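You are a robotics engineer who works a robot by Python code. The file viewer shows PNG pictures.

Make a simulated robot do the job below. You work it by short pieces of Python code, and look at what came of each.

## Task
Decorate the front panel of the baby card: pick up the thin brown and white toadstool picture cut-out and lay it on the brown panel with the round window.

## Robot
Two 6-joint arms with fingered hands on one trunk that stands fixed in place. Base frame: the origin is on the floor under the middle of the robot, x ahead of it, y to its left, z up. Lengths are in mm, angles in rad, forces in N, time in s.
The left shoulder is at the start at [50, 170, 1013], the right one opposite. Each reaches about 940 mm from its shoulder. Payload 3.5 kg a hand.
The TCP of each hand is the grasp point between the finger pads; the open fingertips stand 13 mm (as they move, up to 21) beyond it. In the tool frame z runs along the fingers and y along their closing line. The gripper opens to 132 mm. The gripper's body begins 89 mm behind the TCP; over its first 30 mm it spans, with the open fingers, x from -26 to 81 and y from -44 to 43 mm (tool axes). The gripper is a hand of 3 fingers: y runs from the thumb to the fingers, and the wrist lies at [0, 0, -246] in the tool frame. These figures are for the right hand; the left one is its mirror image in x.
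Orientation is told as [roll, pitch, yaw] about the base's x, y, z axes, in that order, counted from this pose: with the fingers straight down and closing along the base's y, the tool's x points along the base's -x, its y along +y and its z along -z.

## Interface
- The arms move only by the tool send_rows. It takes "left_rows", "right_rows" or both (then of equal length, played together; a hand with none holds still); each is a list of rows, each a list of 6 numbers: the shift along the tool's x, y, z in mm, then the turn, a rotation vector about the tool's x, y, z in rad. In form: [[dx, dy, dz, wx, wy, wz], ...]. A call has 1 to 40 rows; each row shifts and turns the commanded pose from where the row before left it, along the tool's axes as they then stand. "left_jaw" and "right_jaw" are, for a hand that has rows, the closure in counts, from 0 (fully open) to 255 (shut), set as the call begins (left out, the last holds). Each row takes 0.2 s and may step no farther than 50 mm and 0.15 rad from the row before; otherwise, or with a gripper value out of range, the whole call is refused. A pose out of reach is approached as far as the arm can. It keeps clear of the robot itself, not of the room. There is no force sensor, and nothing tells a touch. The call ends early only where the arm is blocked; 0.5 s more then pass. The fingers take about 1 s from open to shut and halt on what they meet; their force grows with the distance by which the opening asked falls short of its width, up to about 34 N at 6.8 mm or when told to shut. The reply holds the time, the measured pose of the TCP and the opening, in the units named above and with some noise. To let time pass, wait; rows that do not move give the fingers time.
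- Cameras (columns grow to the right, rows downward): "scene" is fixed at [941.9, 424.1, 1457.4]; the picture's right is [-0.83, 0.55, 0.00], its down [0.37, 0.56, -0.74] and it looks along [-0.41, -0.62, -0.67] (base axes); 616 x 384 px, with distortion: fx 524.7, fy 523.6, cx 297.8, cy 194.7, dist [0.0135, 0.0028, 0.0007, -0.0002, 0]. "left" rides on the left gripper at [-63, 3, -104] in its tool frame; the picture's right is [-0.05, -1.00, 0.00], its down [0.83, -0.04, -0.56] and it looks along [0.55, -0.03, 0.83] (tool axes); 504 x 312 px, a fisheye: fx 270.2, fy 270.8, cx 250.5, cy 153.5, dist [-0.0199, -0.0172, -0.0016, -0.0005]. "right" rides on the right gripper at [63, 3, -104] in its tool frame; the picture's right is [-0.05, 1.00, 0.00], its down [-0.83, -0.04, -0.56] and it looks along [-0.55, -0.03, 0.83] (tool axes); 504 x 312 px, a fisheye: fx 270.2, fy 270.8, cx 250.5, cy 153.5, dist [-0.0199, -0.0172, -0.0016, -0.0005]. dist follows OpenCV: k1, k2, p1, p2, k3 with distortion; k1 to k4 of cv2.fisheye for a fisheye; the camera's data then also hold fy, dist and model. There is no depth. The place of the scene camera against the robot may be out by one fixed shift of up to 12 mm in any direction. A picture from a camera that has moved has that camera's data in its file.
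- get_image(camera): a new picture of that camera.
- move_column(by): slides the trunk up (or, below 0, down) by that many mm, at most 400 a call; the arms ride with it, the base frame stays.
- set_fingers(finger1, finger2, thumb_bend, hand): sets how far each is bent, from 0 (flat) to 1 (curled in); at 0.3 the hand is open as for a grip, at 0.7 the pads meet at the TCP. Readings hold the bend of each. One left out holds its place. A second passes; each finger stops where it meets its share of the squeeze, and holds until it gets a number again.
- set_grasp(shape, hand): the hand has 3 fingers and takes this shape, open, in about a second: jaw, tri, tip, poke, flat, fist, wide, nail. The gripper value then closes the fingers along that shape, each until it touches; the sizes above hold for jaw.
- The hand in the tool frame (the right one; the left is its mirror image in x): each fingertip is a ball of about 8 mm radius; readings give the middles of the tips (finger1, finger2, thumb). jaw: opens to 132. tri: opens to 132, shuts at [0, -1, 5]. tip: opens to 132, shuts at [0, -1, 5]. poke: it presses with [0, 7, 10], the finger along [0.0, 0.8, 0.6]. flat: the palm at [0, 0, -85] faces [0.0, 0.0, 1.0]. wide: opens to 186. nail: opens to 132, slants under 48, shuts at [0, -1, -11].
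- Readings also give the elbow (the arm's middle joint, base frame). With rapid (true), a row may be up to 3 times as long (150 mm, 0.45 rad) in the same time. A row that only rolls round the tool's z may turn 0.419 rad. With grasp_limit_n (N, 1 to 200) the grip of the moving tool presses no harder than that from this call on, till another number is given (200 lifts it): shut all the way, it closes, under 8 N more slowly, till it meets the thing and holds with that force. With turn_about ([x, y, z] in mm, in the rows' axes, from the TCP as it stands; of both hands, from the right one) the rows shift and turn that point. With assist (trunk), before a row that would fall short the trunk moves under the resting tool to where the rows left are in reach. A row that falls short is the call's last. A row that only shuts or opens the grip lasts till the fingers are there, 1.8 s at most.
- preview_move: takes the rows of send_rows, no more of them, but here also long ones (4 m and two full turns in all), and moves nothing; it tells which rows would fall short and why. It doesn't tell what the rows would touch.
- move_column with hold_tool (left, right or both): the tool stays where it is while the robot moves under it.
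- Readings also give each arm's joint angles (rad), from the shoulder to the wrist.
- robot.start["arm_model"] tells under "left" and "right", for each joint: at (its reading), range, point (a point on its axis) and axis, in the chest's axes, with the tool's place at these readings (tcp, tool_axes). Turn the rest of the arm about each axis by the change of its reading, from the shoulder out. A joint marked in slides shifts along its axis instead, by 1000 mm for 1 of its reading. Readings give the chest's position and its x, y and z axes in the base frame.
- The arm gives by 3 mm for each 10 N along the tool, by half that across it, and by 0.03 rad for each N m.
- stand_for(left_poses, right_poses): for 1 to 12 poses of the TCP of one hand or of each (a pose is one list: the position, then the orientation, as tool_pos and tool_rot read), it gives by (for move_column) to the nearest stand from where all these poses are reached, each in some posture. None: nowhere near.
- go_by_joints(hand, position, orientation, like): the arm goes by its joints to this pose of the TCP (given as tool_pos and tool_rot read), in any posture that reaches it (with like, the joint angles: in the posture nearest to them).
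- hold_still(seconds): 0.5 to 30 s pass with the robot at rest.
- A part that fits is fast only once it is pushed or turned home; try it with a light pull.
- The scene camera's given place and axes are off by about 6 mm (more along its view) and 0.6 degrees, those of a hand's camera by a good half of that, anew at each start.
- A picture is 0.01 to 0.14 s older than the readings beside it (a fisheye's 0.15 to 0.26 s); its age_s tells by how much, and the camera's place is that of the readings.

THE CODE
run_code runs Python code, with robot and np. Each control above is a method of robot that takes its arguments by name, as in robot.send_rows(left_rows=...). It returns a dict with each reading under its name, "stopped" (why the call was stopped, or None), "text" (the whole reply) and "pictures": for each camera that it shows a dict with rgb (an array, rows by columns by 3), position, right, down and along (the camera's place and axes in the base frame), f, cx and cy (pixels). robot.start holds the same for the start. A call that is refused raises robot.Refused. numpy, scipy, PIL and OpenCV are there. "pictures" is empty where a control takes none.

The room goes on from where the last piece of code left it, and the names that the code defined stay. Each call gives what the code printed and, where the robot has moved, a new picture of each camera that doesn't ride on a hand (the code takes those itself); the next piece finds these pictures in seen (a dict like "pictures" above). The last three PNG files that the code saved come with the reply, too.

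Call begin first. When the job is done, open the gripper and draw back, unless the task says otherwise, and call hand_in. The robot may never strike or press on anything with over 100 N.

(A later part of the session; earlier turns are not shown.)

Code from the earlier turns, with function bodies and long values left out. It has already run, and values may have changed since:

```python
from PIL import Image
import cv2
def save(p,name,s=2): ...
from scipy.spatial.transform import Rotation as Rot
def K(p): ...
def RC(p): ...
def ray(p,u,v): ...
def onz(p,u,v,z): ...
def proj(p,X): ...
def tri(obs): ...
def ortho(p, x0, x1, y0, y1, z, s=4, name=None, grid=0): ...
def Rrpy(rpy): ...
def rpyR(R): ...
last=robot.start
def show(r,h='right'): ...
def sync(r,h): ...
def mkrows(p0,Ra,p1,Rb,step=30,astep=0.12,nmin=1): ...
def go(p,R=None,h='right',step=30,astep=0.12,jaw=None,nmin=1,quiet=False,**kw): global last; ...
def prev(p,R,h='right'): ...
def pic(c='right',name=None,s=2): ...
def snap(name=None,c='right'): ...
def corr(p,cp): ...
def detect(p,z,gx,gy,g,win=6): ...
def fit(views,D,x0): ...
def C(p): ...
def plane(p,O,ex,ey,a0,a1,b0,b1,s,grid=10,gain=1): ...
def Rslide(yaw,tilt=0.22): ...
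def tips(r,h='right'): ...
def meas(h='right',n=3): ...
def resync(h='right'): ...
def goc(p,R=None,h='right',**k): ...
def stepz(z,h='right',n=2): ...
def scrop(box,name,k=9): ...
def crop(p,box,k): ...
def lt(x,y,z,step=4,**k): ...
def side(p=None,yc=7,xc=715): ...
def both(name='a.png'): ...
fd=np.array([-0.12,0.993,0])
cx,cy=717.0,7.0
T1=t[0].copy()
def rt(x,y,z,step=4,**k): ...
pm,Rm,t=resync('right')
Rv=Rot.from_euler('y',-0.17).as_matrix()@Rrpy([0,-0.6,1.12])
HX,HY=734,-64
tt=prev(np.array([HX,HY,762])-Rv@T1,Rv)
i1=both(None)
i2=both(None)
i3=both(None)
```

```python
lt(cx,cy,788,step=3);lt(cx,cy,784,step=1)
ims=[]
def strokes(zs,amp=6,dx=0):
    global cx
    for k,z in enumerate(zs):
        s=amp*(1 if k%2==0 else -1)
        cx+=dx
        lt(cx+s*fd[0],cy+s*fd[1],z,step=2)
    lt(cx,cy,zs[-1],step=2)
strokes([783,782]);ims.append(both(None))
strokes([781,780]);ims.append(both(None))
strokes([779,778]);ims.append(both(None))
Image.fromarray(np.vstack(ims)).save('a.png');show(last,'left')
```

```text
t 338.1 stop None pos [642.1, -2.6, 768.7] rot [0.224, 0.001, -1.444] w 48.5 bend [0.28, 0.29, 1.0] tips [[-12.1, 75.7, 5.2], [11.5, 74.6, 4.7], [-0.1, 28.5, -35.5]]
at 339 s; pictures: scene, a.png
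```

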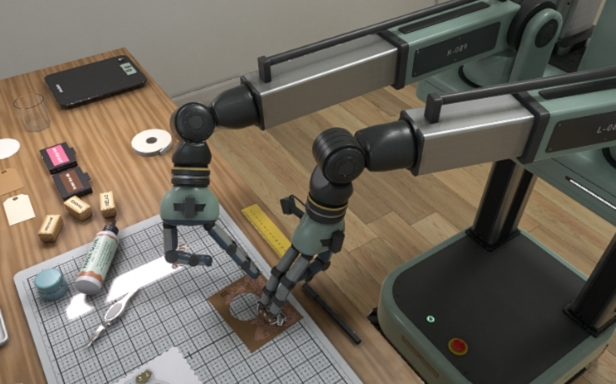

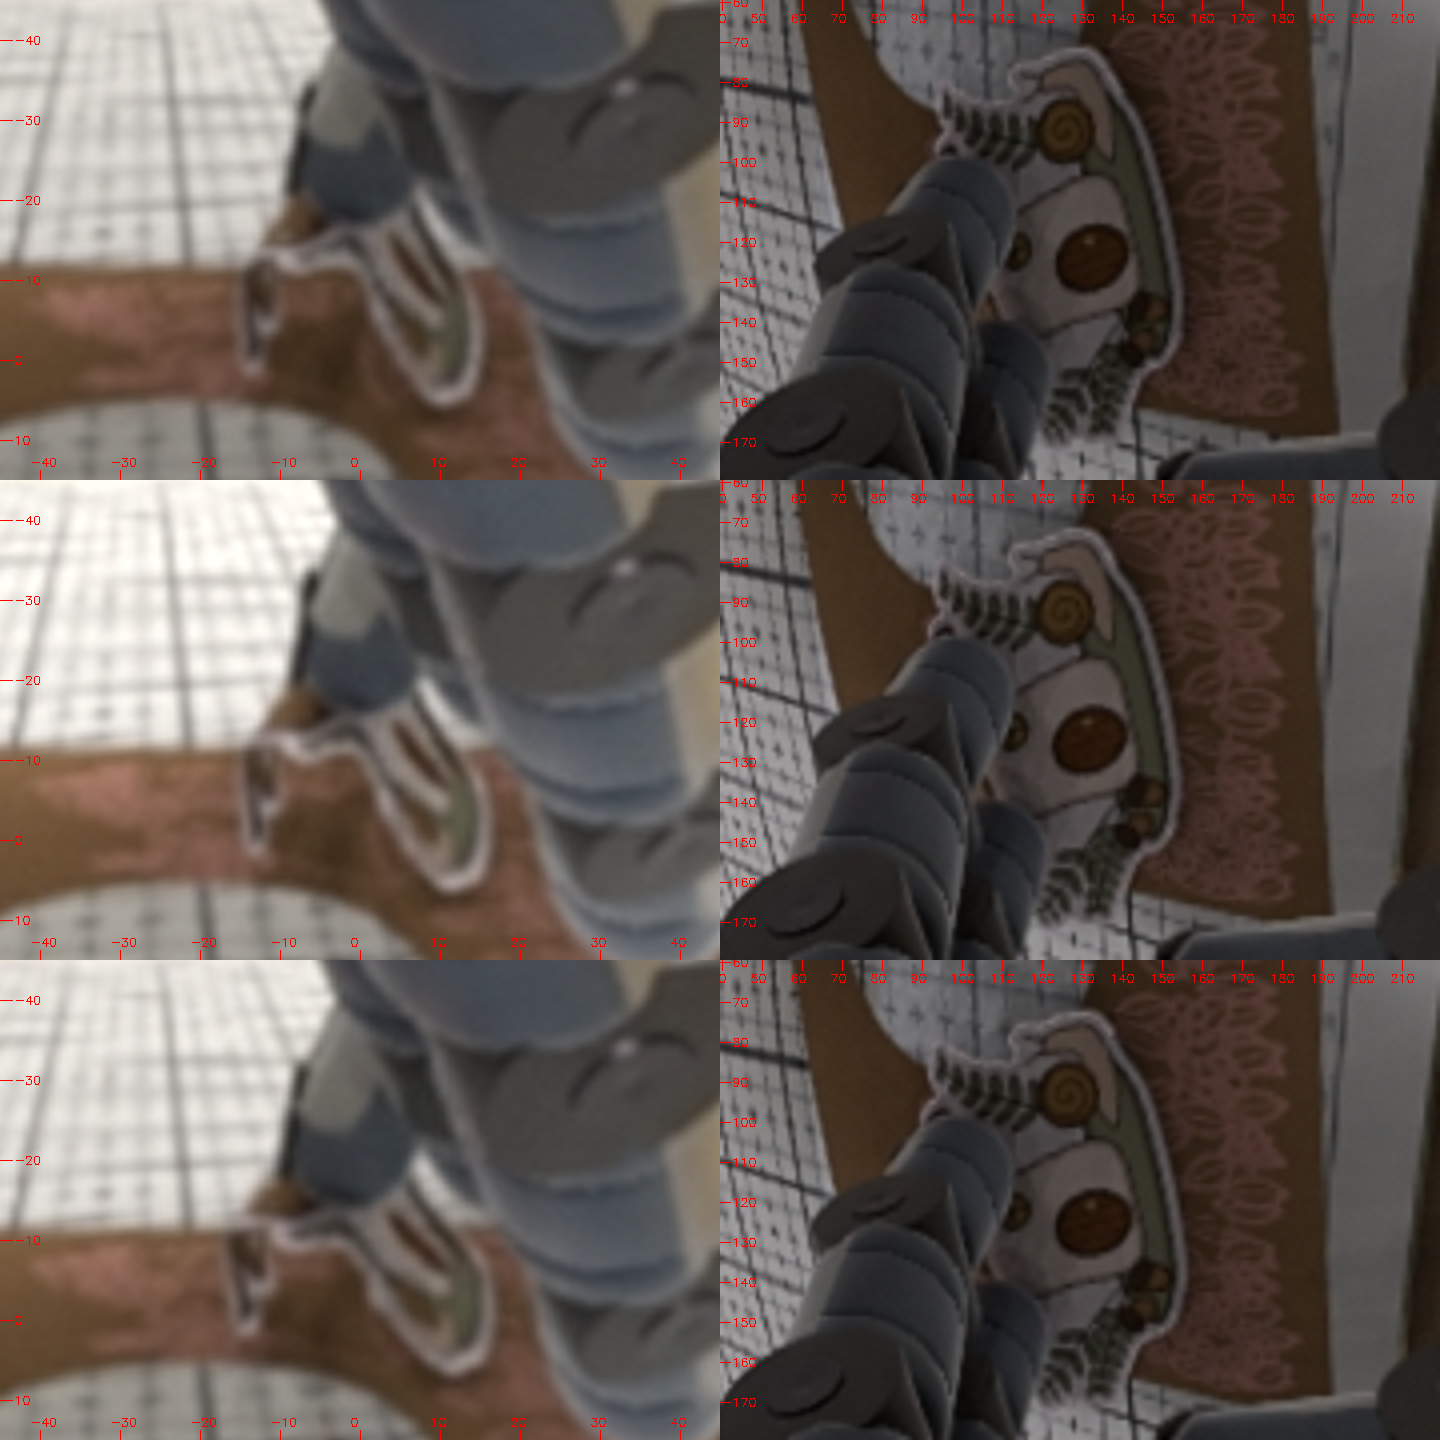

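```python
lt(cx,cy,797,step=2)
both('a.png')
scrop((200,260,320,370),'b.png');
```

```text
at 341 s; pictures: scene, a.png, b.png
```

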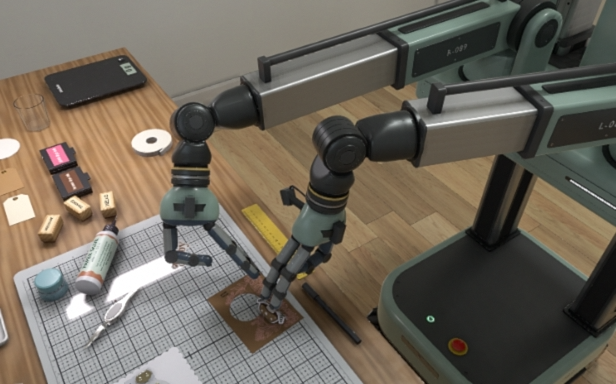

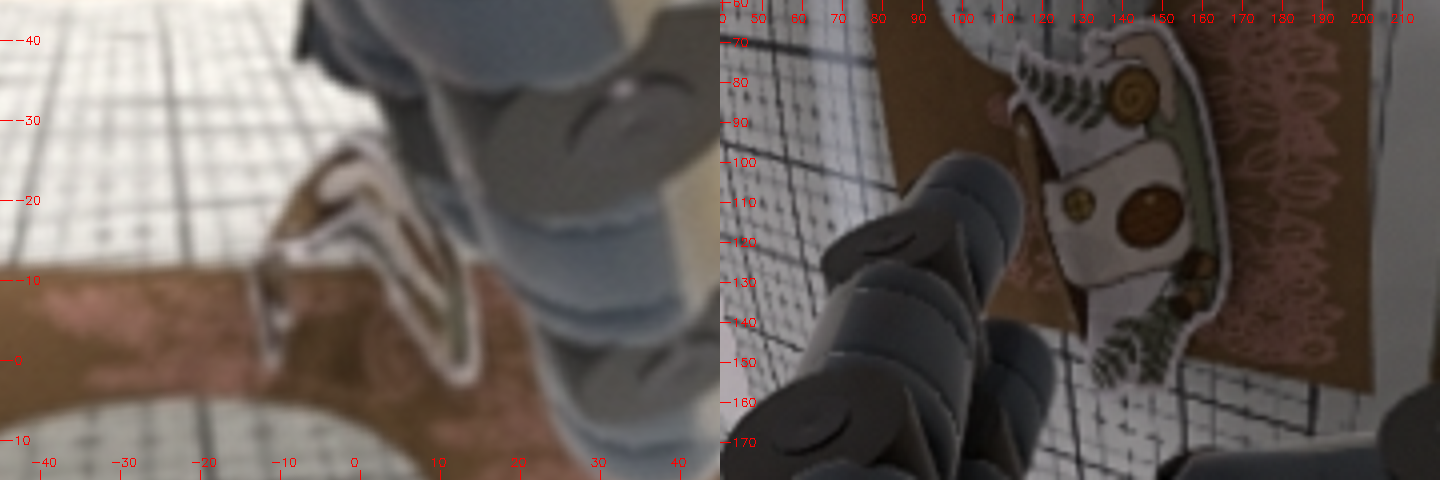

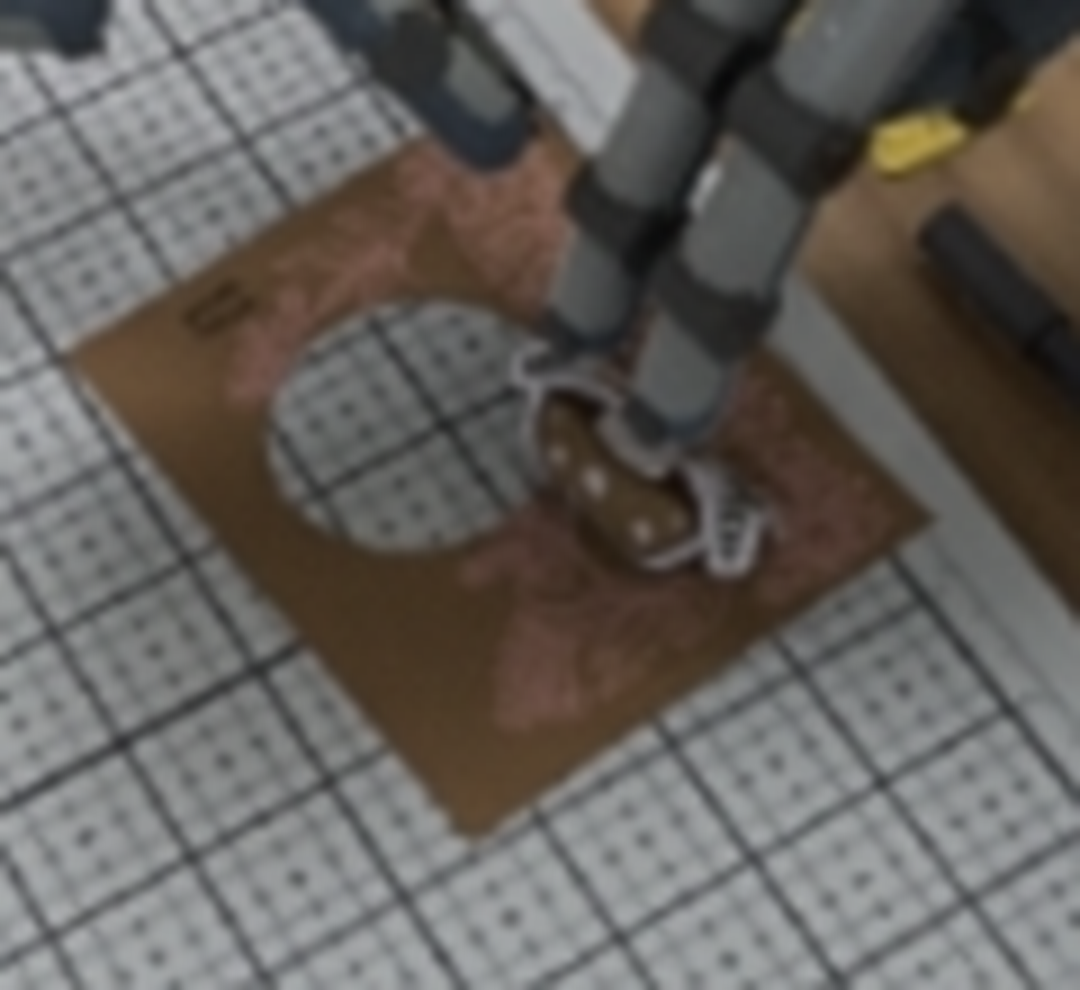

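```python
HX,HY=703,-68
rt(HX,HY,770)
prevp=None
for z in [765,763,761.5,760,759]:
    pm,Rm,t=stepz(z-(Rv@T1)[2],'right',n=1)
    p=pic('right')
    g=cv2.cvtColor(np.array(p['rgb']).astype(np.uint8),cv2.COLOR_RGB2GRAY).astype(np.float32)[20:110,200:400]
    if prevp is not None: print('   image shift',np.round(cv2.phaseCorrelate(prevp,g)[0],2))
    prevp=g
    if np.linalg.norm(Rot.from_matrix(Rm@Rv.T).as_rotvec())>0.02: break
both('a.png');pic('right','b.png');
```

```text
cmd 777.9 meas [802.6 -96.8 779. ] dz 1.1 [-0.196 -0.667  1.239] tipz [766.  780.5 800. ] t [[12.0, 103.7, -13.3], [-12.1, 102.9, -12.6], [0.3, 27.7, -33.0]] [0.0, 0.0, 1.0]
cmd 775.9 meas [804.7 -97.8 777. ] dz 1.1 [-0.196 -0.667  1.239] tipz [764.  778.5 798. ] t [[12.0, 103.7, -13.3], [-12.1, 102.9, -12.6], [0.3, 27.7, -33.0]] [0.0, 0.0, 1.0]
   image shift [-0.02  3.88]
cmd 774.4 meas [803.2 -96.  776.7] dz 2.3 [-0.194 -0.667  1.239] tipz [763.8 778.3 797.8] t [[12.0, 103.7, -13.3], [-12.1, 102.9, -12.6], [0.3, 27.7, -33.0]] [0.0, 0.0, 1.0]
   image shift [-1.43  1.25]
cmd 772.9 meas [803.4 -97.2 775.6] dz 2.7 [-0.187 -0.667  1.233] tipz [763.3 777.8 796.8] t [[12.0, 103.7, -13.3], [-12.1, 102.9, -12.6], [0.3, 27.7, -33.0]] [0.0, 0.0, 1.0]
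   image shift [0.61 1.76]
cmd 771.9 meas [802.7 -96.8 773.8] dz 1.9 [-0.181 -0.668  1.229] tipz [763.2 776.5 795.2] t [[11.6, 105.8, -15.0], [-12.1, 102.9, -12.6], [0.3, 27.7, -33.0]] [0.0, 0.0, 1.0]
   image shift [0.57 1.55]
at 348 s; pictures: scene, a.png, b.png
```

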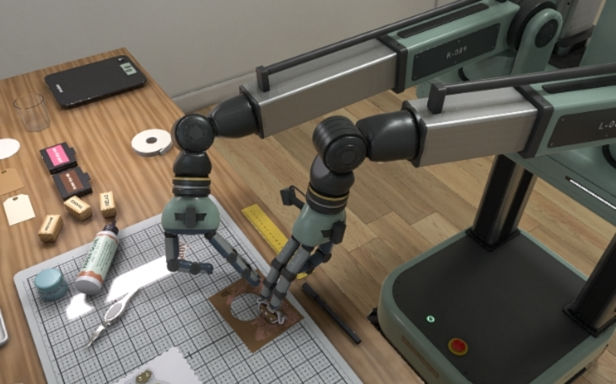

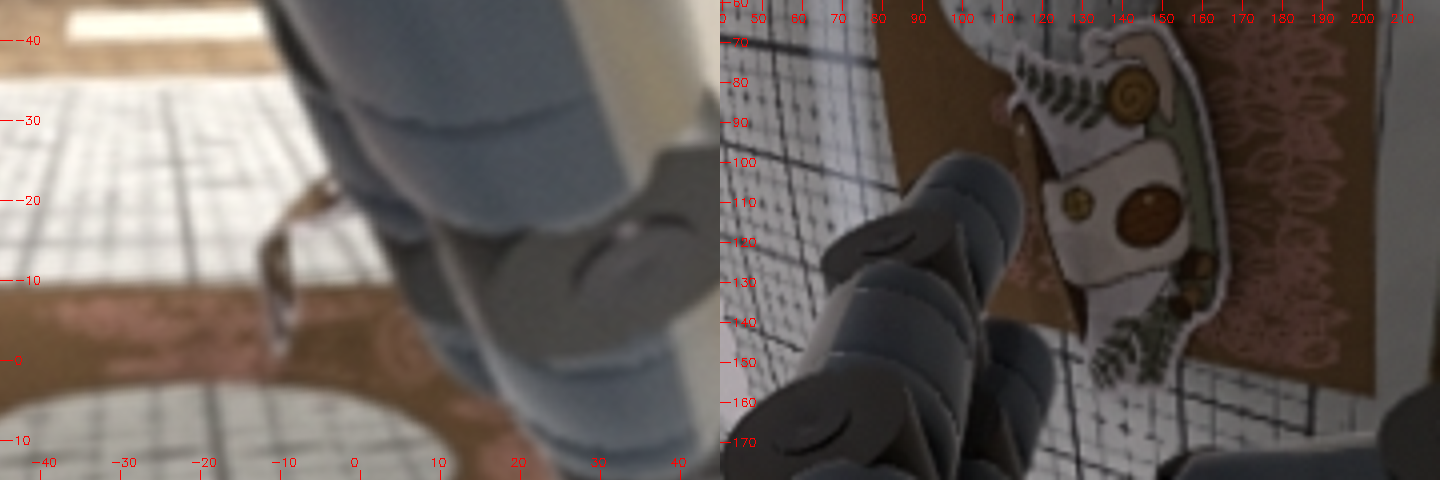

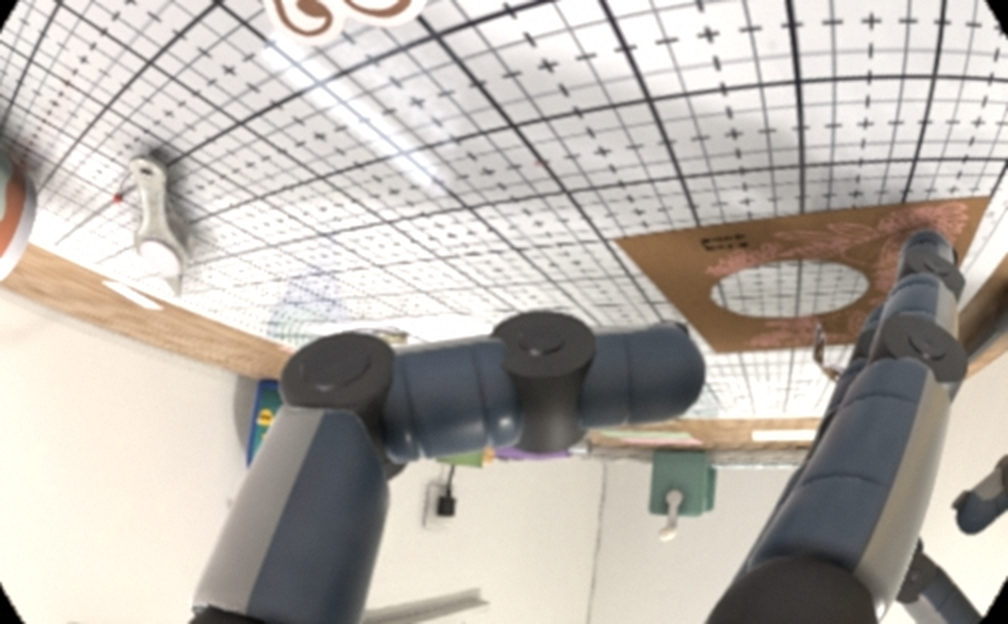

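```python
def both(name='a.png'):
    robot.hold_still(seconds=0.5)
    p=pic('right');q=pic('left')
    A=side(p);B=crop(q,(30,10,270,170),3)
    B=(255*(B/255.)**0.7).astype(np.uint8)
    im=np.hstack([A,B])
    if name: Image.fromarray(im).save(name)
    return im
cx,cy=717.5,7
lt(cx,cy,787,step=3);lt(cx,cy,784,step=1)
ims=[both(None)]
lt(cx-1+6*fd[0],cy+6,783,step=1.5);ims.append(both(None))
lt(cx-2-8*fd[0],cy-8,782.5,step=1.5);ims.append(both(None))
Image.fromarray(np.vstack(ims)).save('a.png');show(last,'left')
```

```text
t 354.8 stop None pos [642.5, -9.5, 773.4] rot [0.22, 0.0, -1.442] w 47.9 bend [0.3, 0.3, 1.0] tips [[-12.2, 73.4, 5.1], [11.4, 73.6, 5.3], [-0.1, 28.5, -35.5]]
at 355 s; pictures: scene, a.png
```

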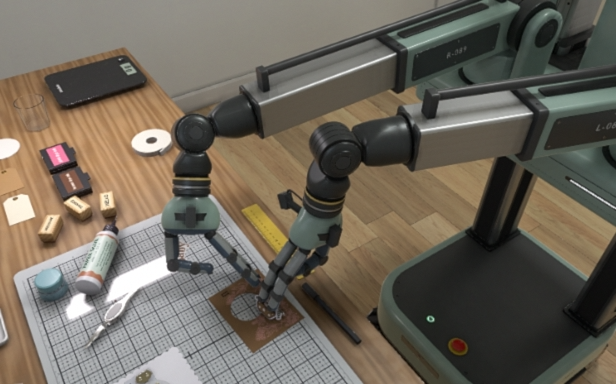

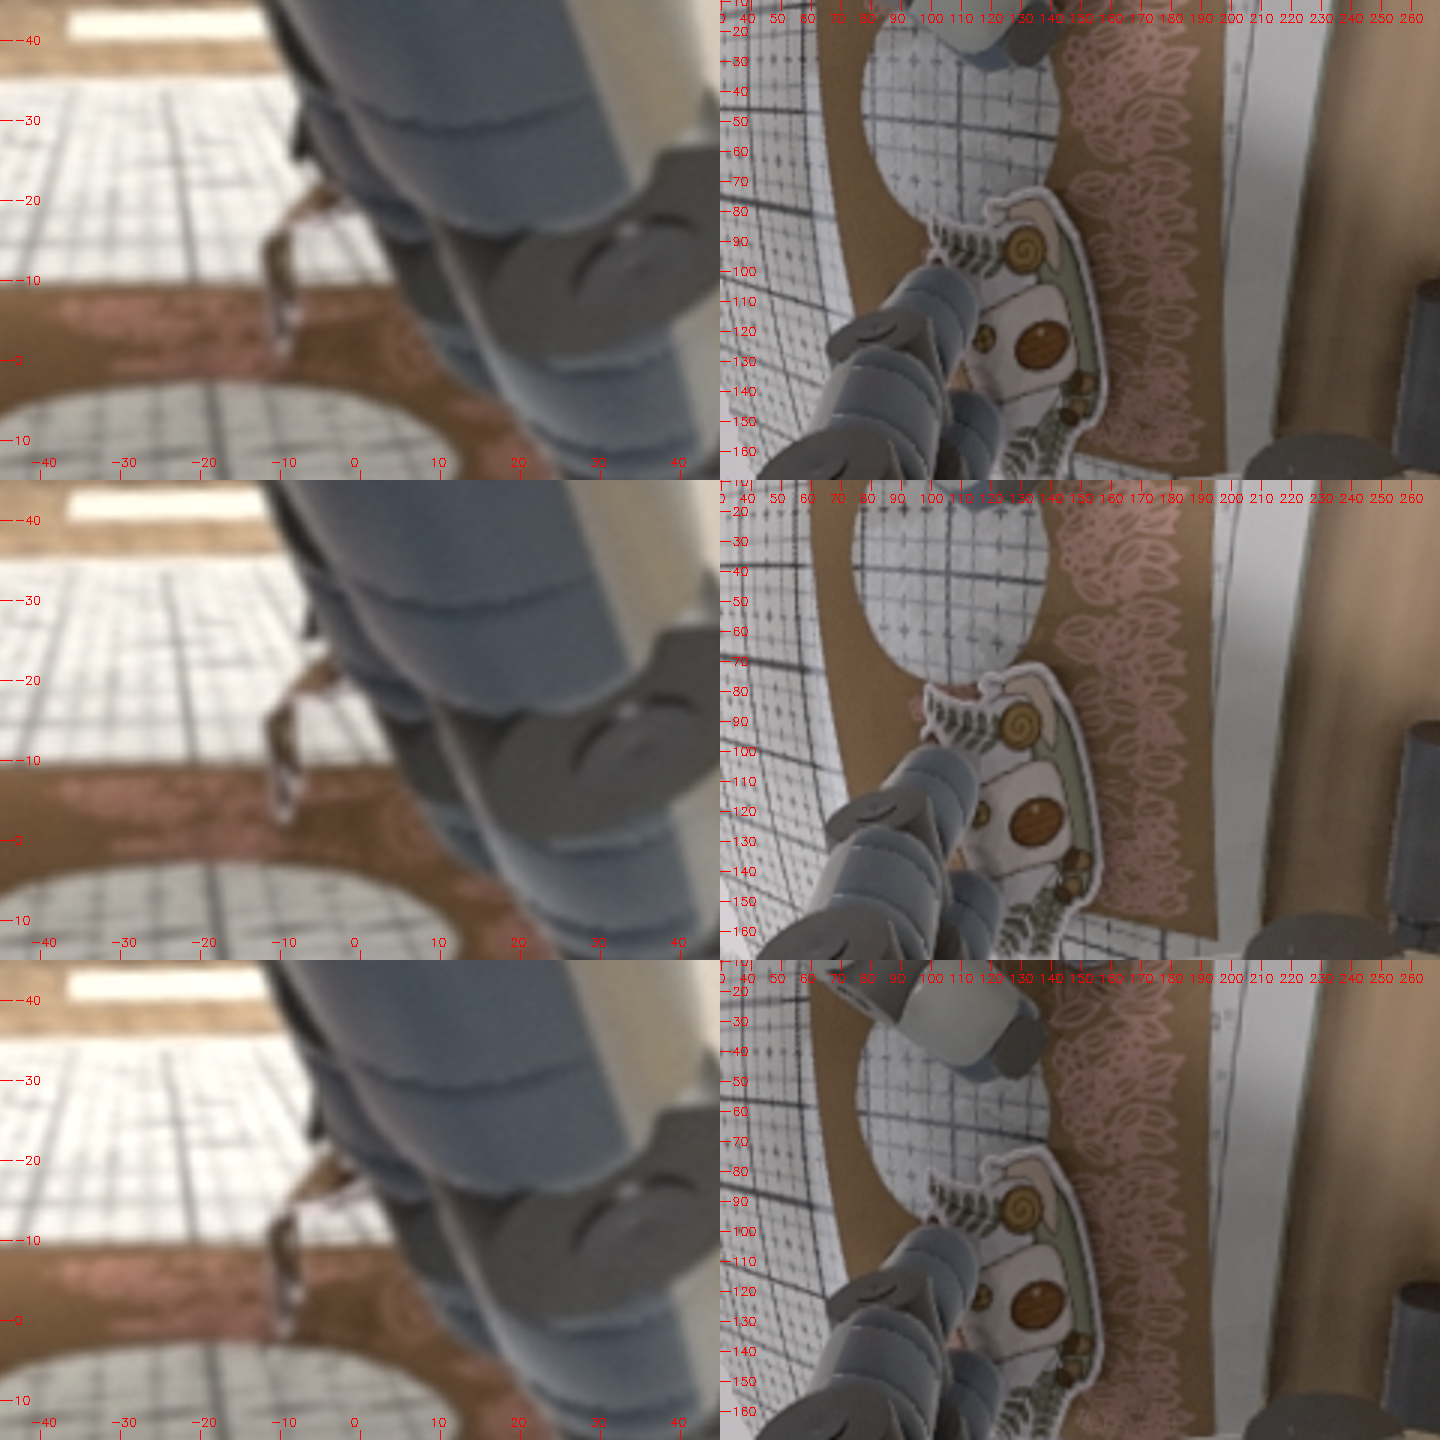

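```python
cx,cy=715.3,6
ims=[]
strokes([781.8,781,780.3,779.6],amp=6.5,dx=-0.2);ims.append(both(None))
strokes([779,778.4,777.8,777.2],amp=6.5,dx=-0.2);ims.append(both(None))
Image.fromarray(np.vstack(ims)).save('a.png');show(last,'left')
scrop((200,260,320,370),'b.png');
```

```text
t 371.6 stop None pos [638.5, -3.5, 767.1] rot [0.222, 0.002, -1.444] w 48.1 bend [0.29, 0.29, 1.0] tips [[-12.1, 75.1, 4.8], [12.2, 74.8, 5.0], [-0.1, 28.5, -35.5]]
at 372 s; pictures: scene, a.png, b.png
```

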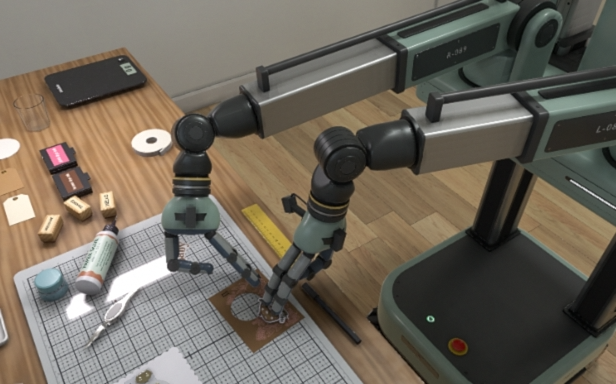

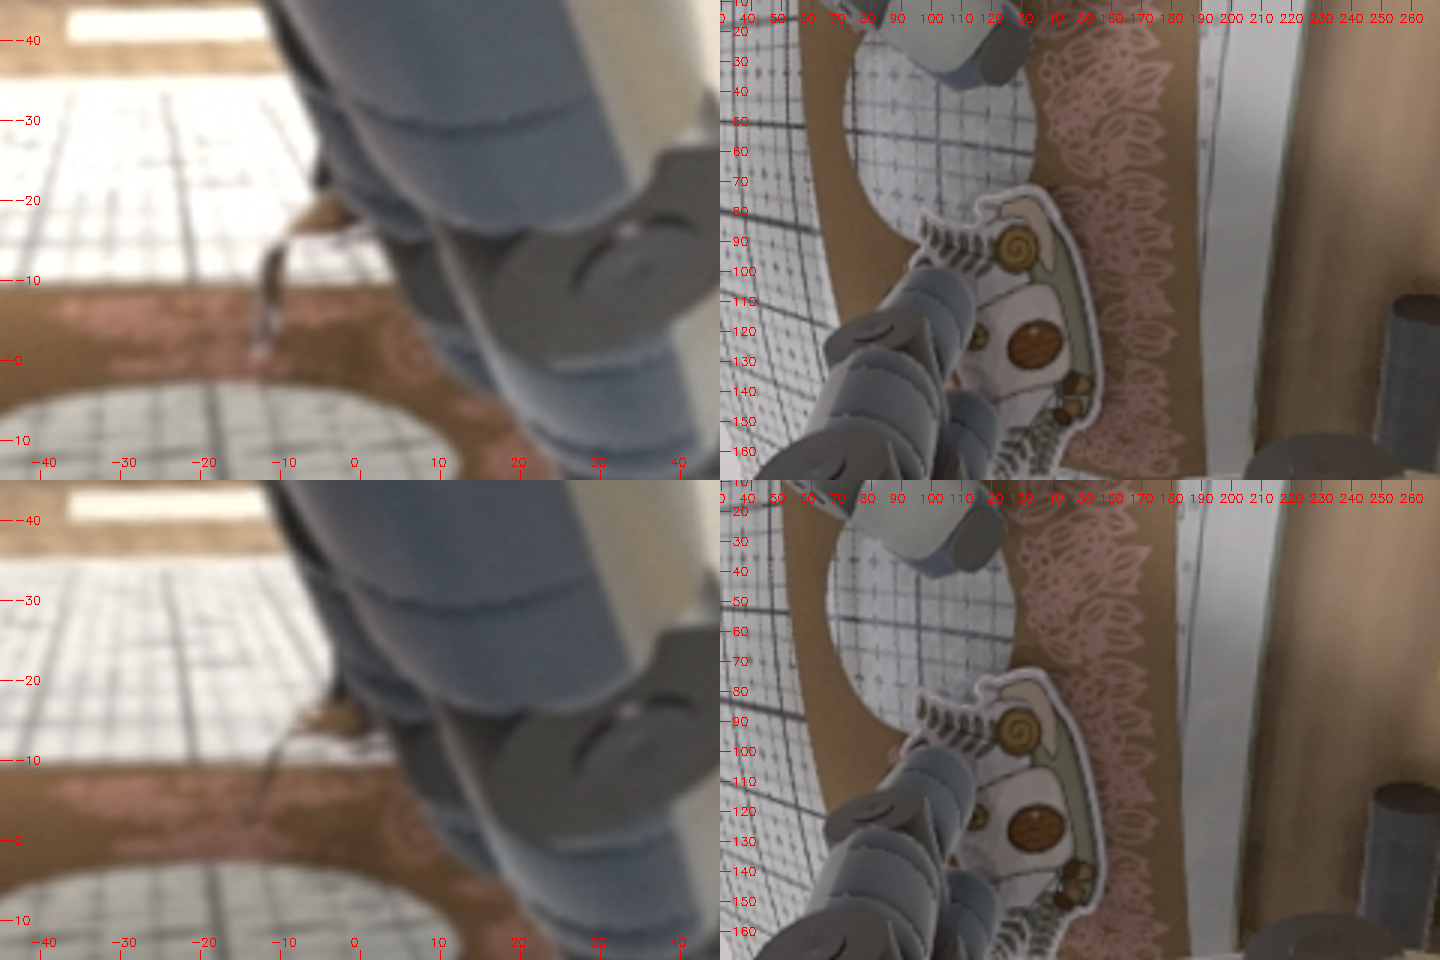

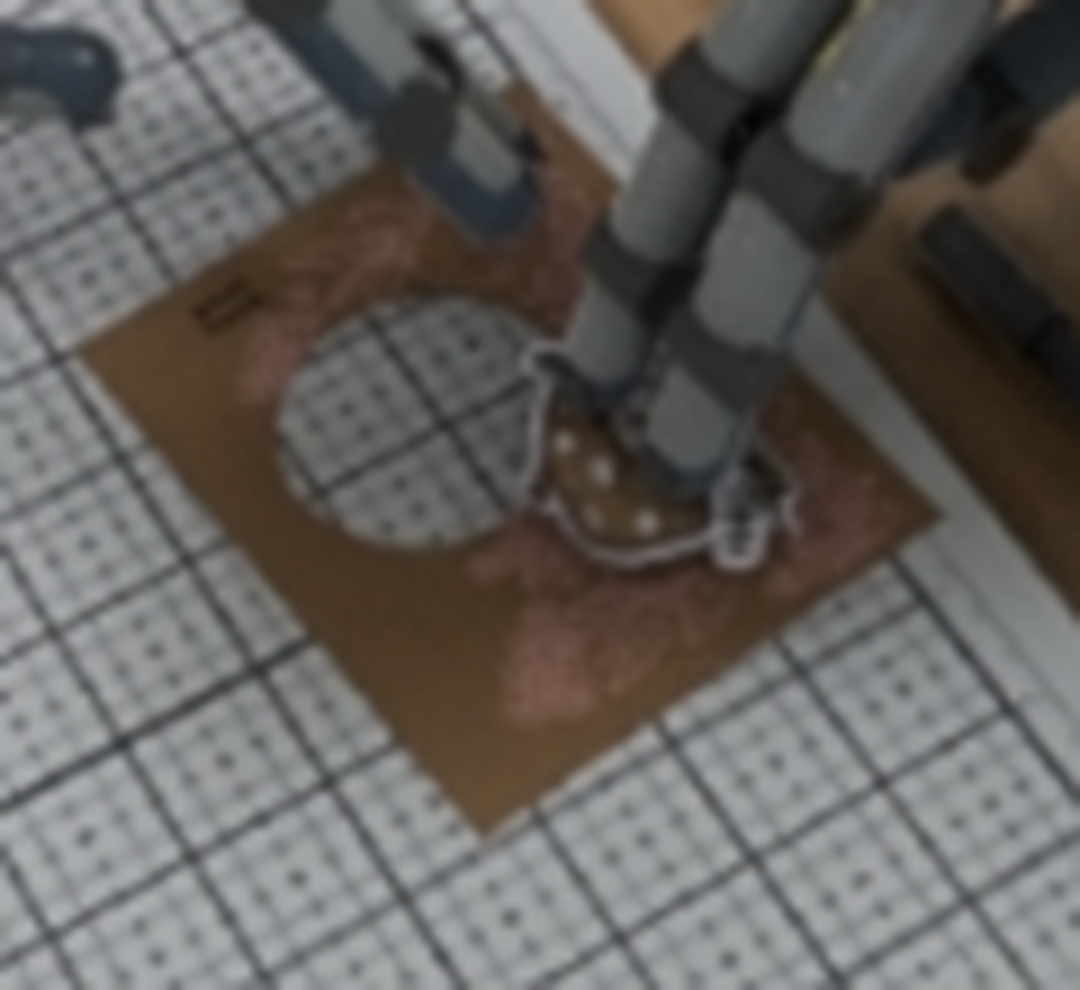

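```python
cx,cy=714,12
ims=[]
strokes([776.6,776,775.3,774.6],amp=5,dx=0);ims.append(both(None))
strokes([774,773.3,772.6,772],amp=5,dx=0);ims.append(both(None))
Image.fromarray(np.vstack(ims)).save('a.png');show(last,'left')
scrop((200,260,320,370),'b.png');
```

```text
t 386.7 stop None pos [640.5, 1.5, 762.5] rot [0.219, 0.0, -1.443] w 48.1 bend [0.29, 0.29, 1.0] tips [[-12.1, 75.1, 4.8], [12.2, 74.8, 5.0], [-0.1, 28.5, -35.5]]
at 387 s; pictures: scene, a.png, b.png
```

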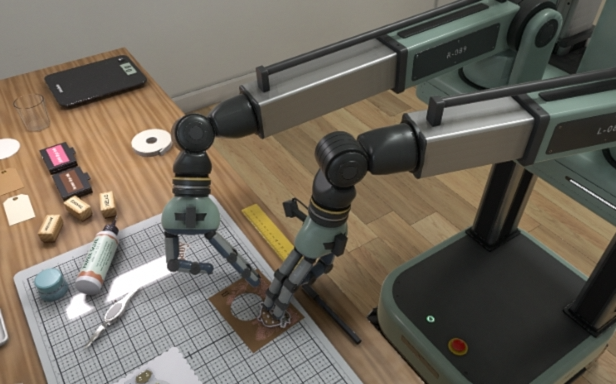

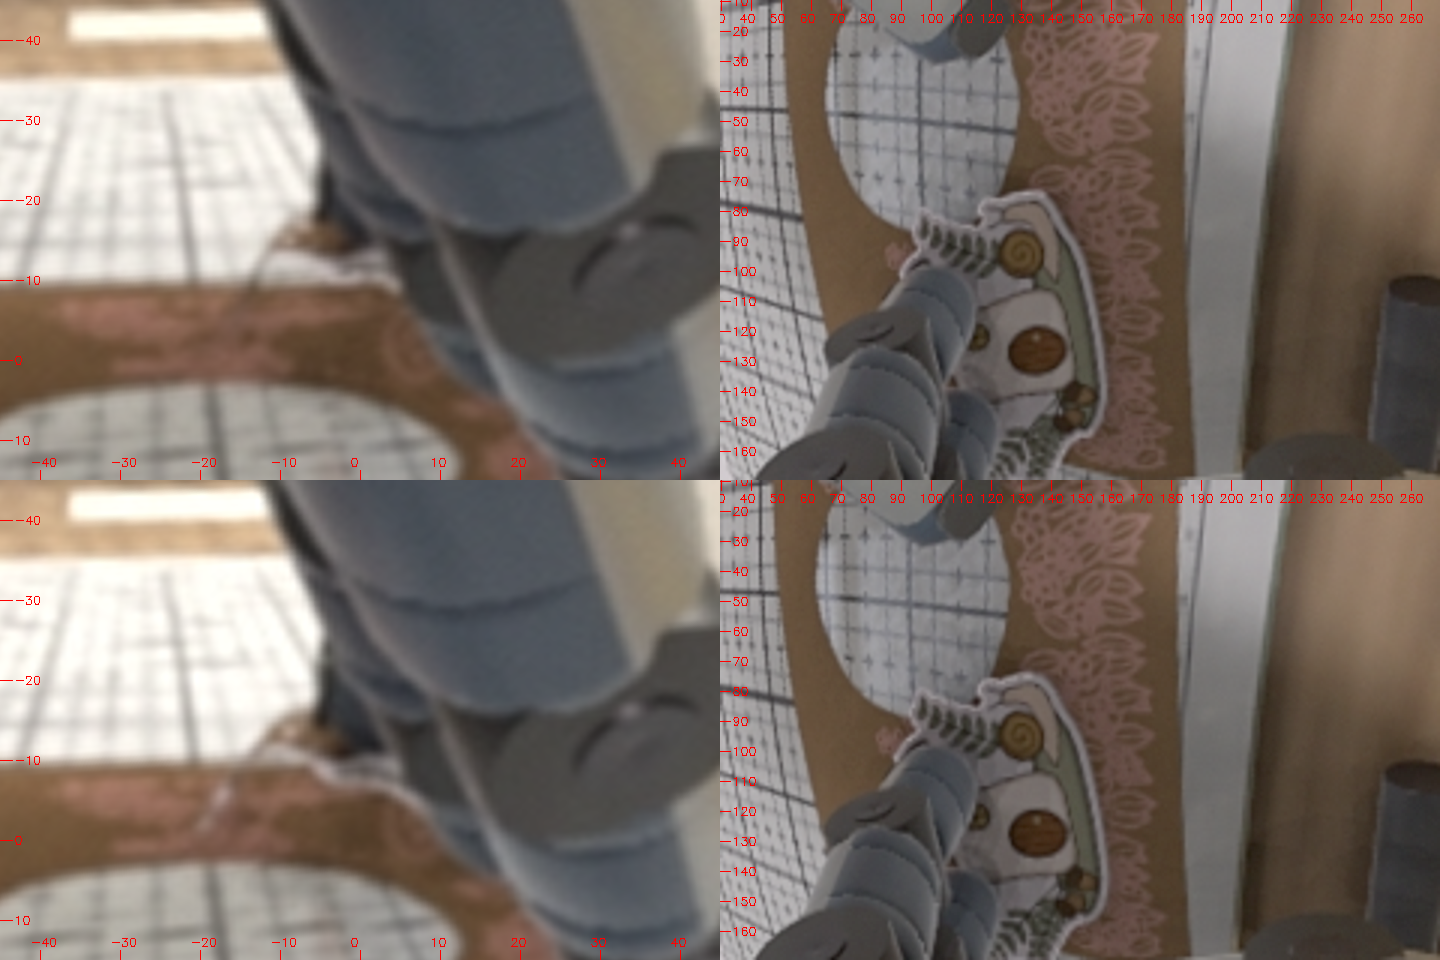

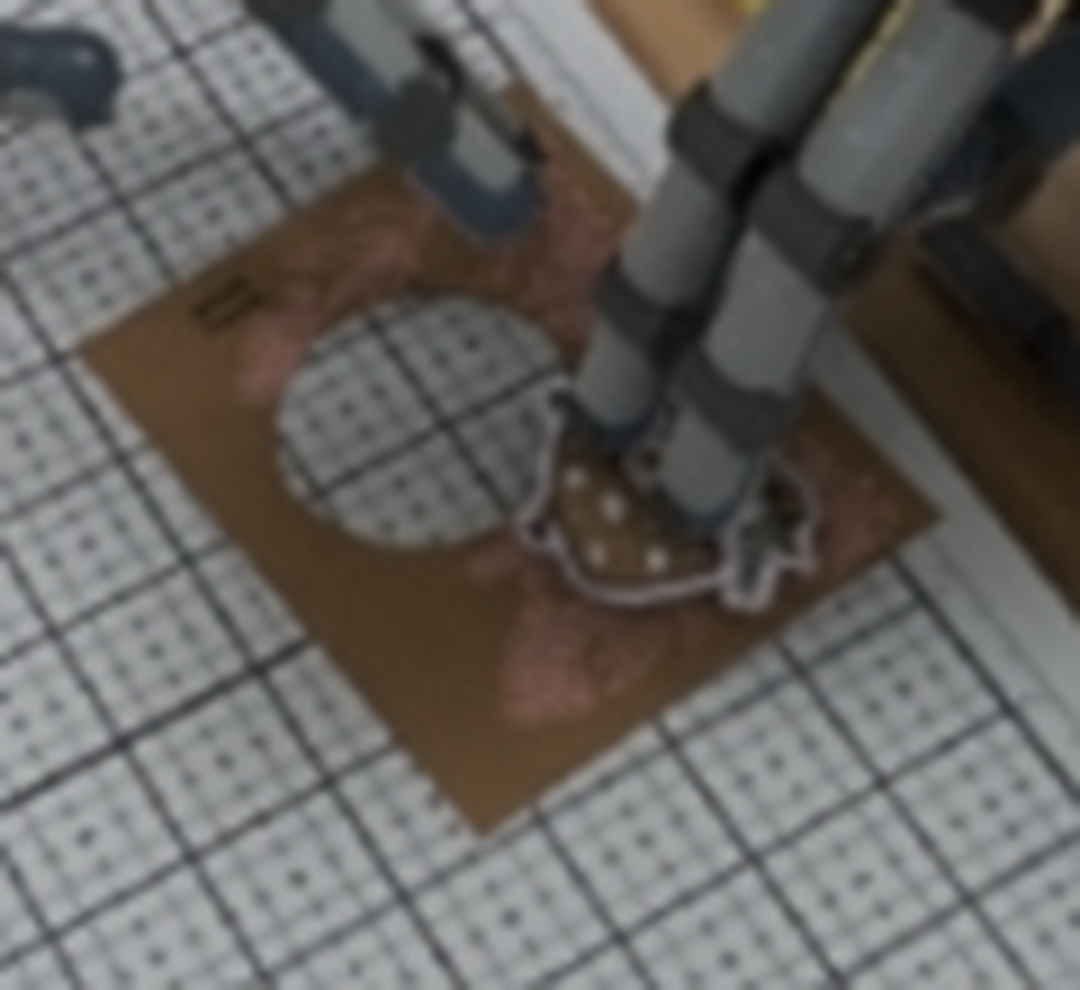

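```python
ims=[]
strokes([771,770,769,768],amp=4,dx=0);ims.append(both(None))
strokes([766.5,765,764,763],amp=3,dx=0);lt(cx,cy,761.5,step=1);ims.append(both(None))
show(last,'left')
lt(cx,cy,785,step=2);ims.append(both(None))
Image.fromarray(np.vstack(ims)).save('a.png')
scrop((200,260,320,370),'b.png');
```

```text
t 399.0 stop None pos [639.3, 1.4, 753.2] rot [0.222, -0.001, -1.444] w 48.2 bend [0.29, 0.29, 1.0] tips [[-12.1, 75.1, 4.8], [12.2, 74.8, 5.0], [-0.1, 28.5, -35.5]]
at 403 s; pictures: scene, a.png, b.png
```

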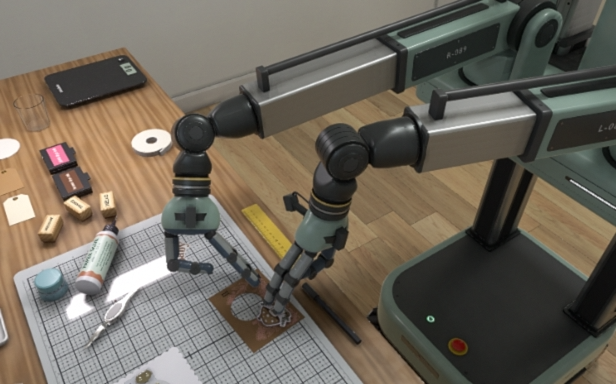

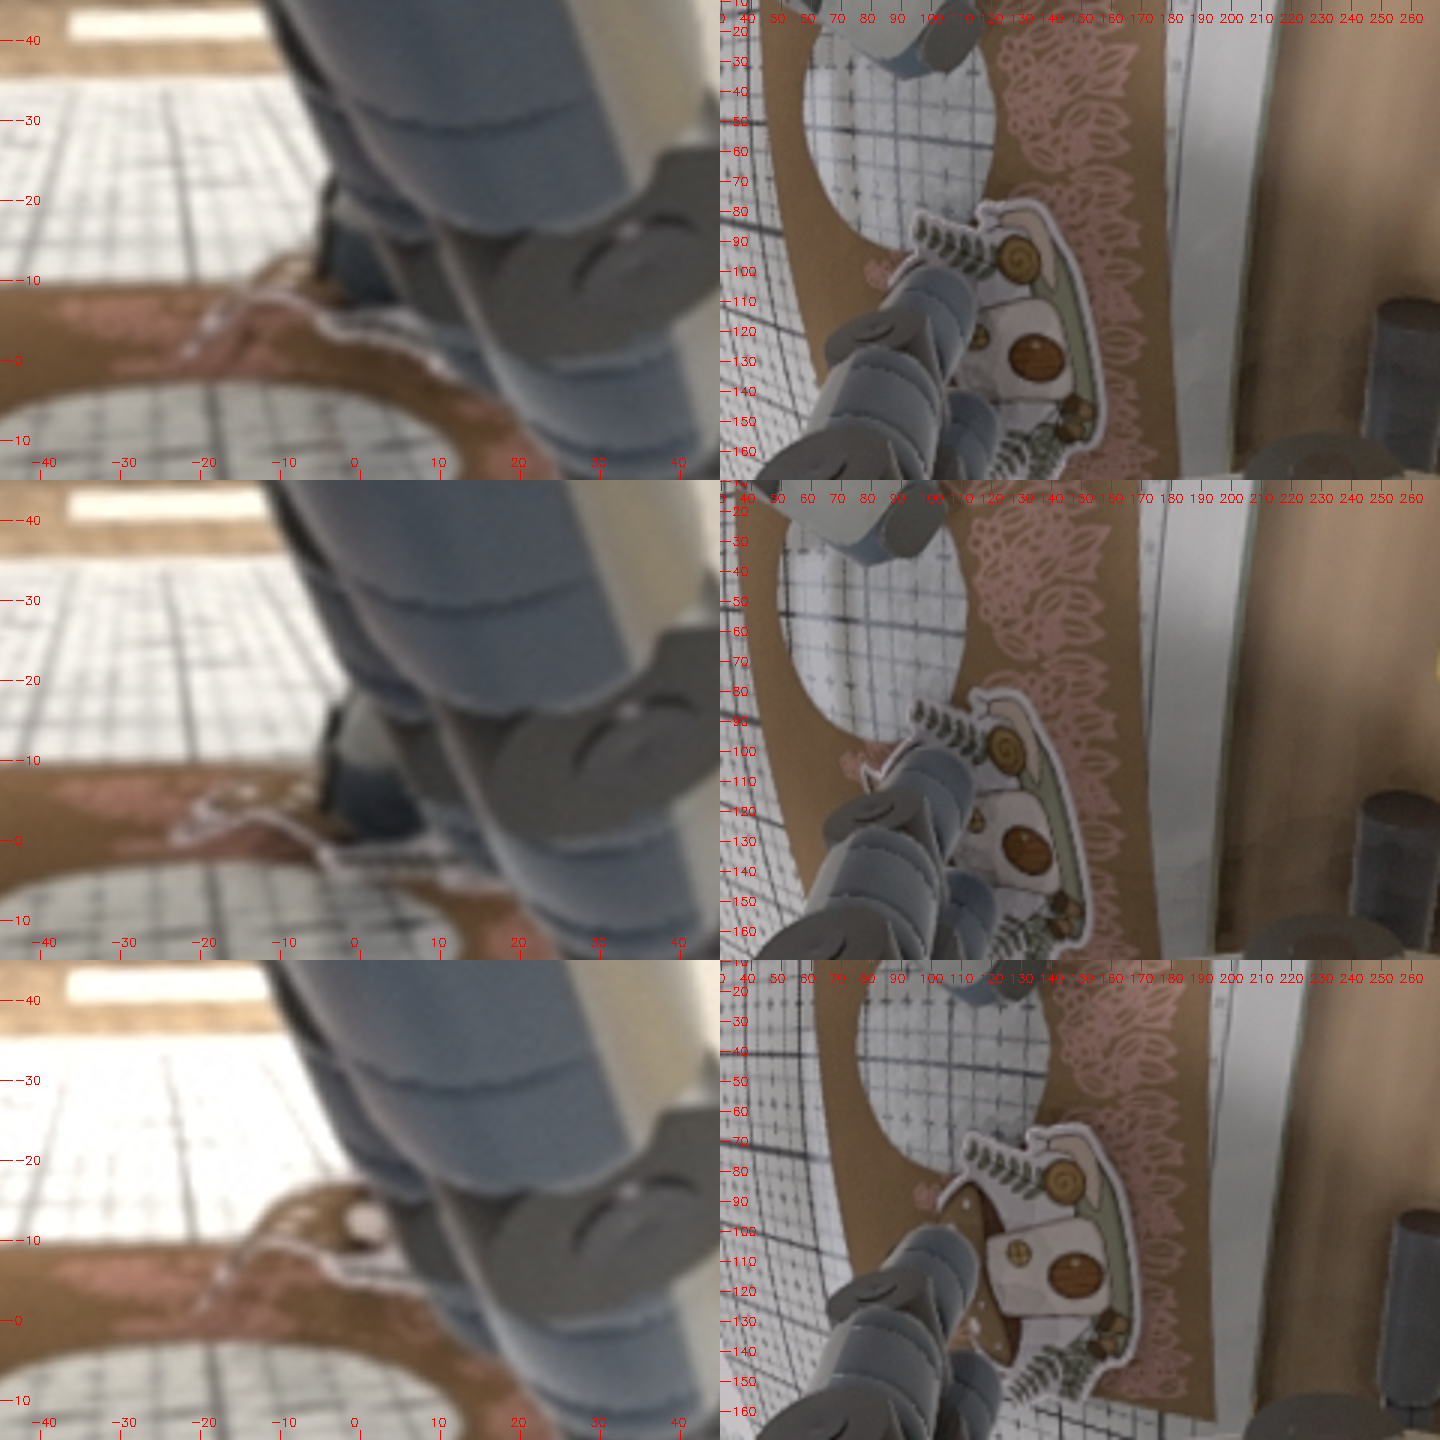

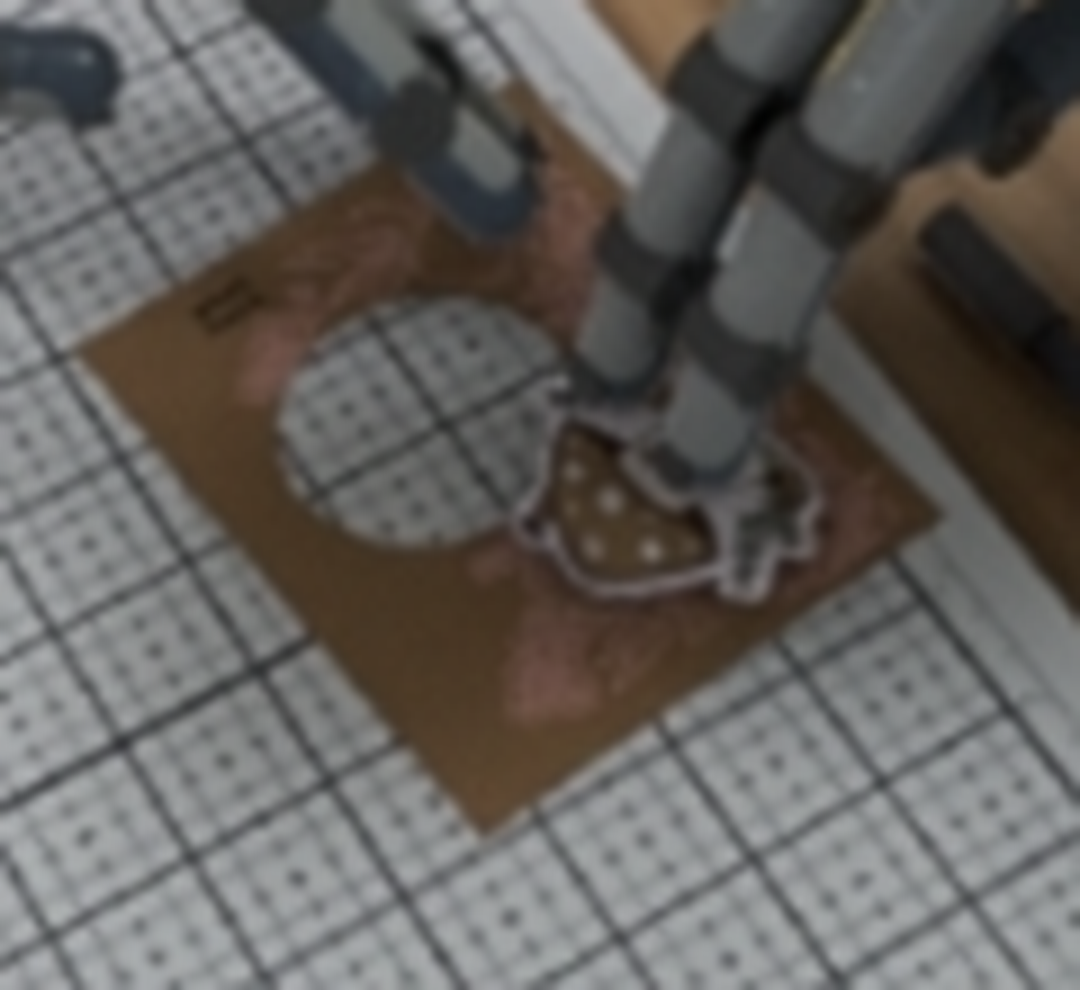

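```python
cx,cy=725,13
lt(cx,cy,785,step=4);lt(cx,cy,774,step=2)
ims=[both(None)]
strokes([772,771,770,769,768,767],amp=3,dx=0);ims.append(both(None))
strokes([765.5,764,763,762],amp=2,dx=0);lt(cx,cy,760,step=1);ims.append(both(None))
show(last,'left')
Image.fromarray(np.vstack(ims)).save('a.png')
lt(cx,cy,790,step=2);both('b.png');
```

```text
t 418.9 stop None pos [649.0, 2.1, 752.2] rot [0.222, 0.002, -1.443] w 48.0 bend [0.3, 0.3, 1.0] tips [[-12.0, 73.3, 4.7], [12.1, 75.0, 4.2], [-0.1, 28.5, -35.5]]
at 423 s; pictures: scene, a.png, b.png
```

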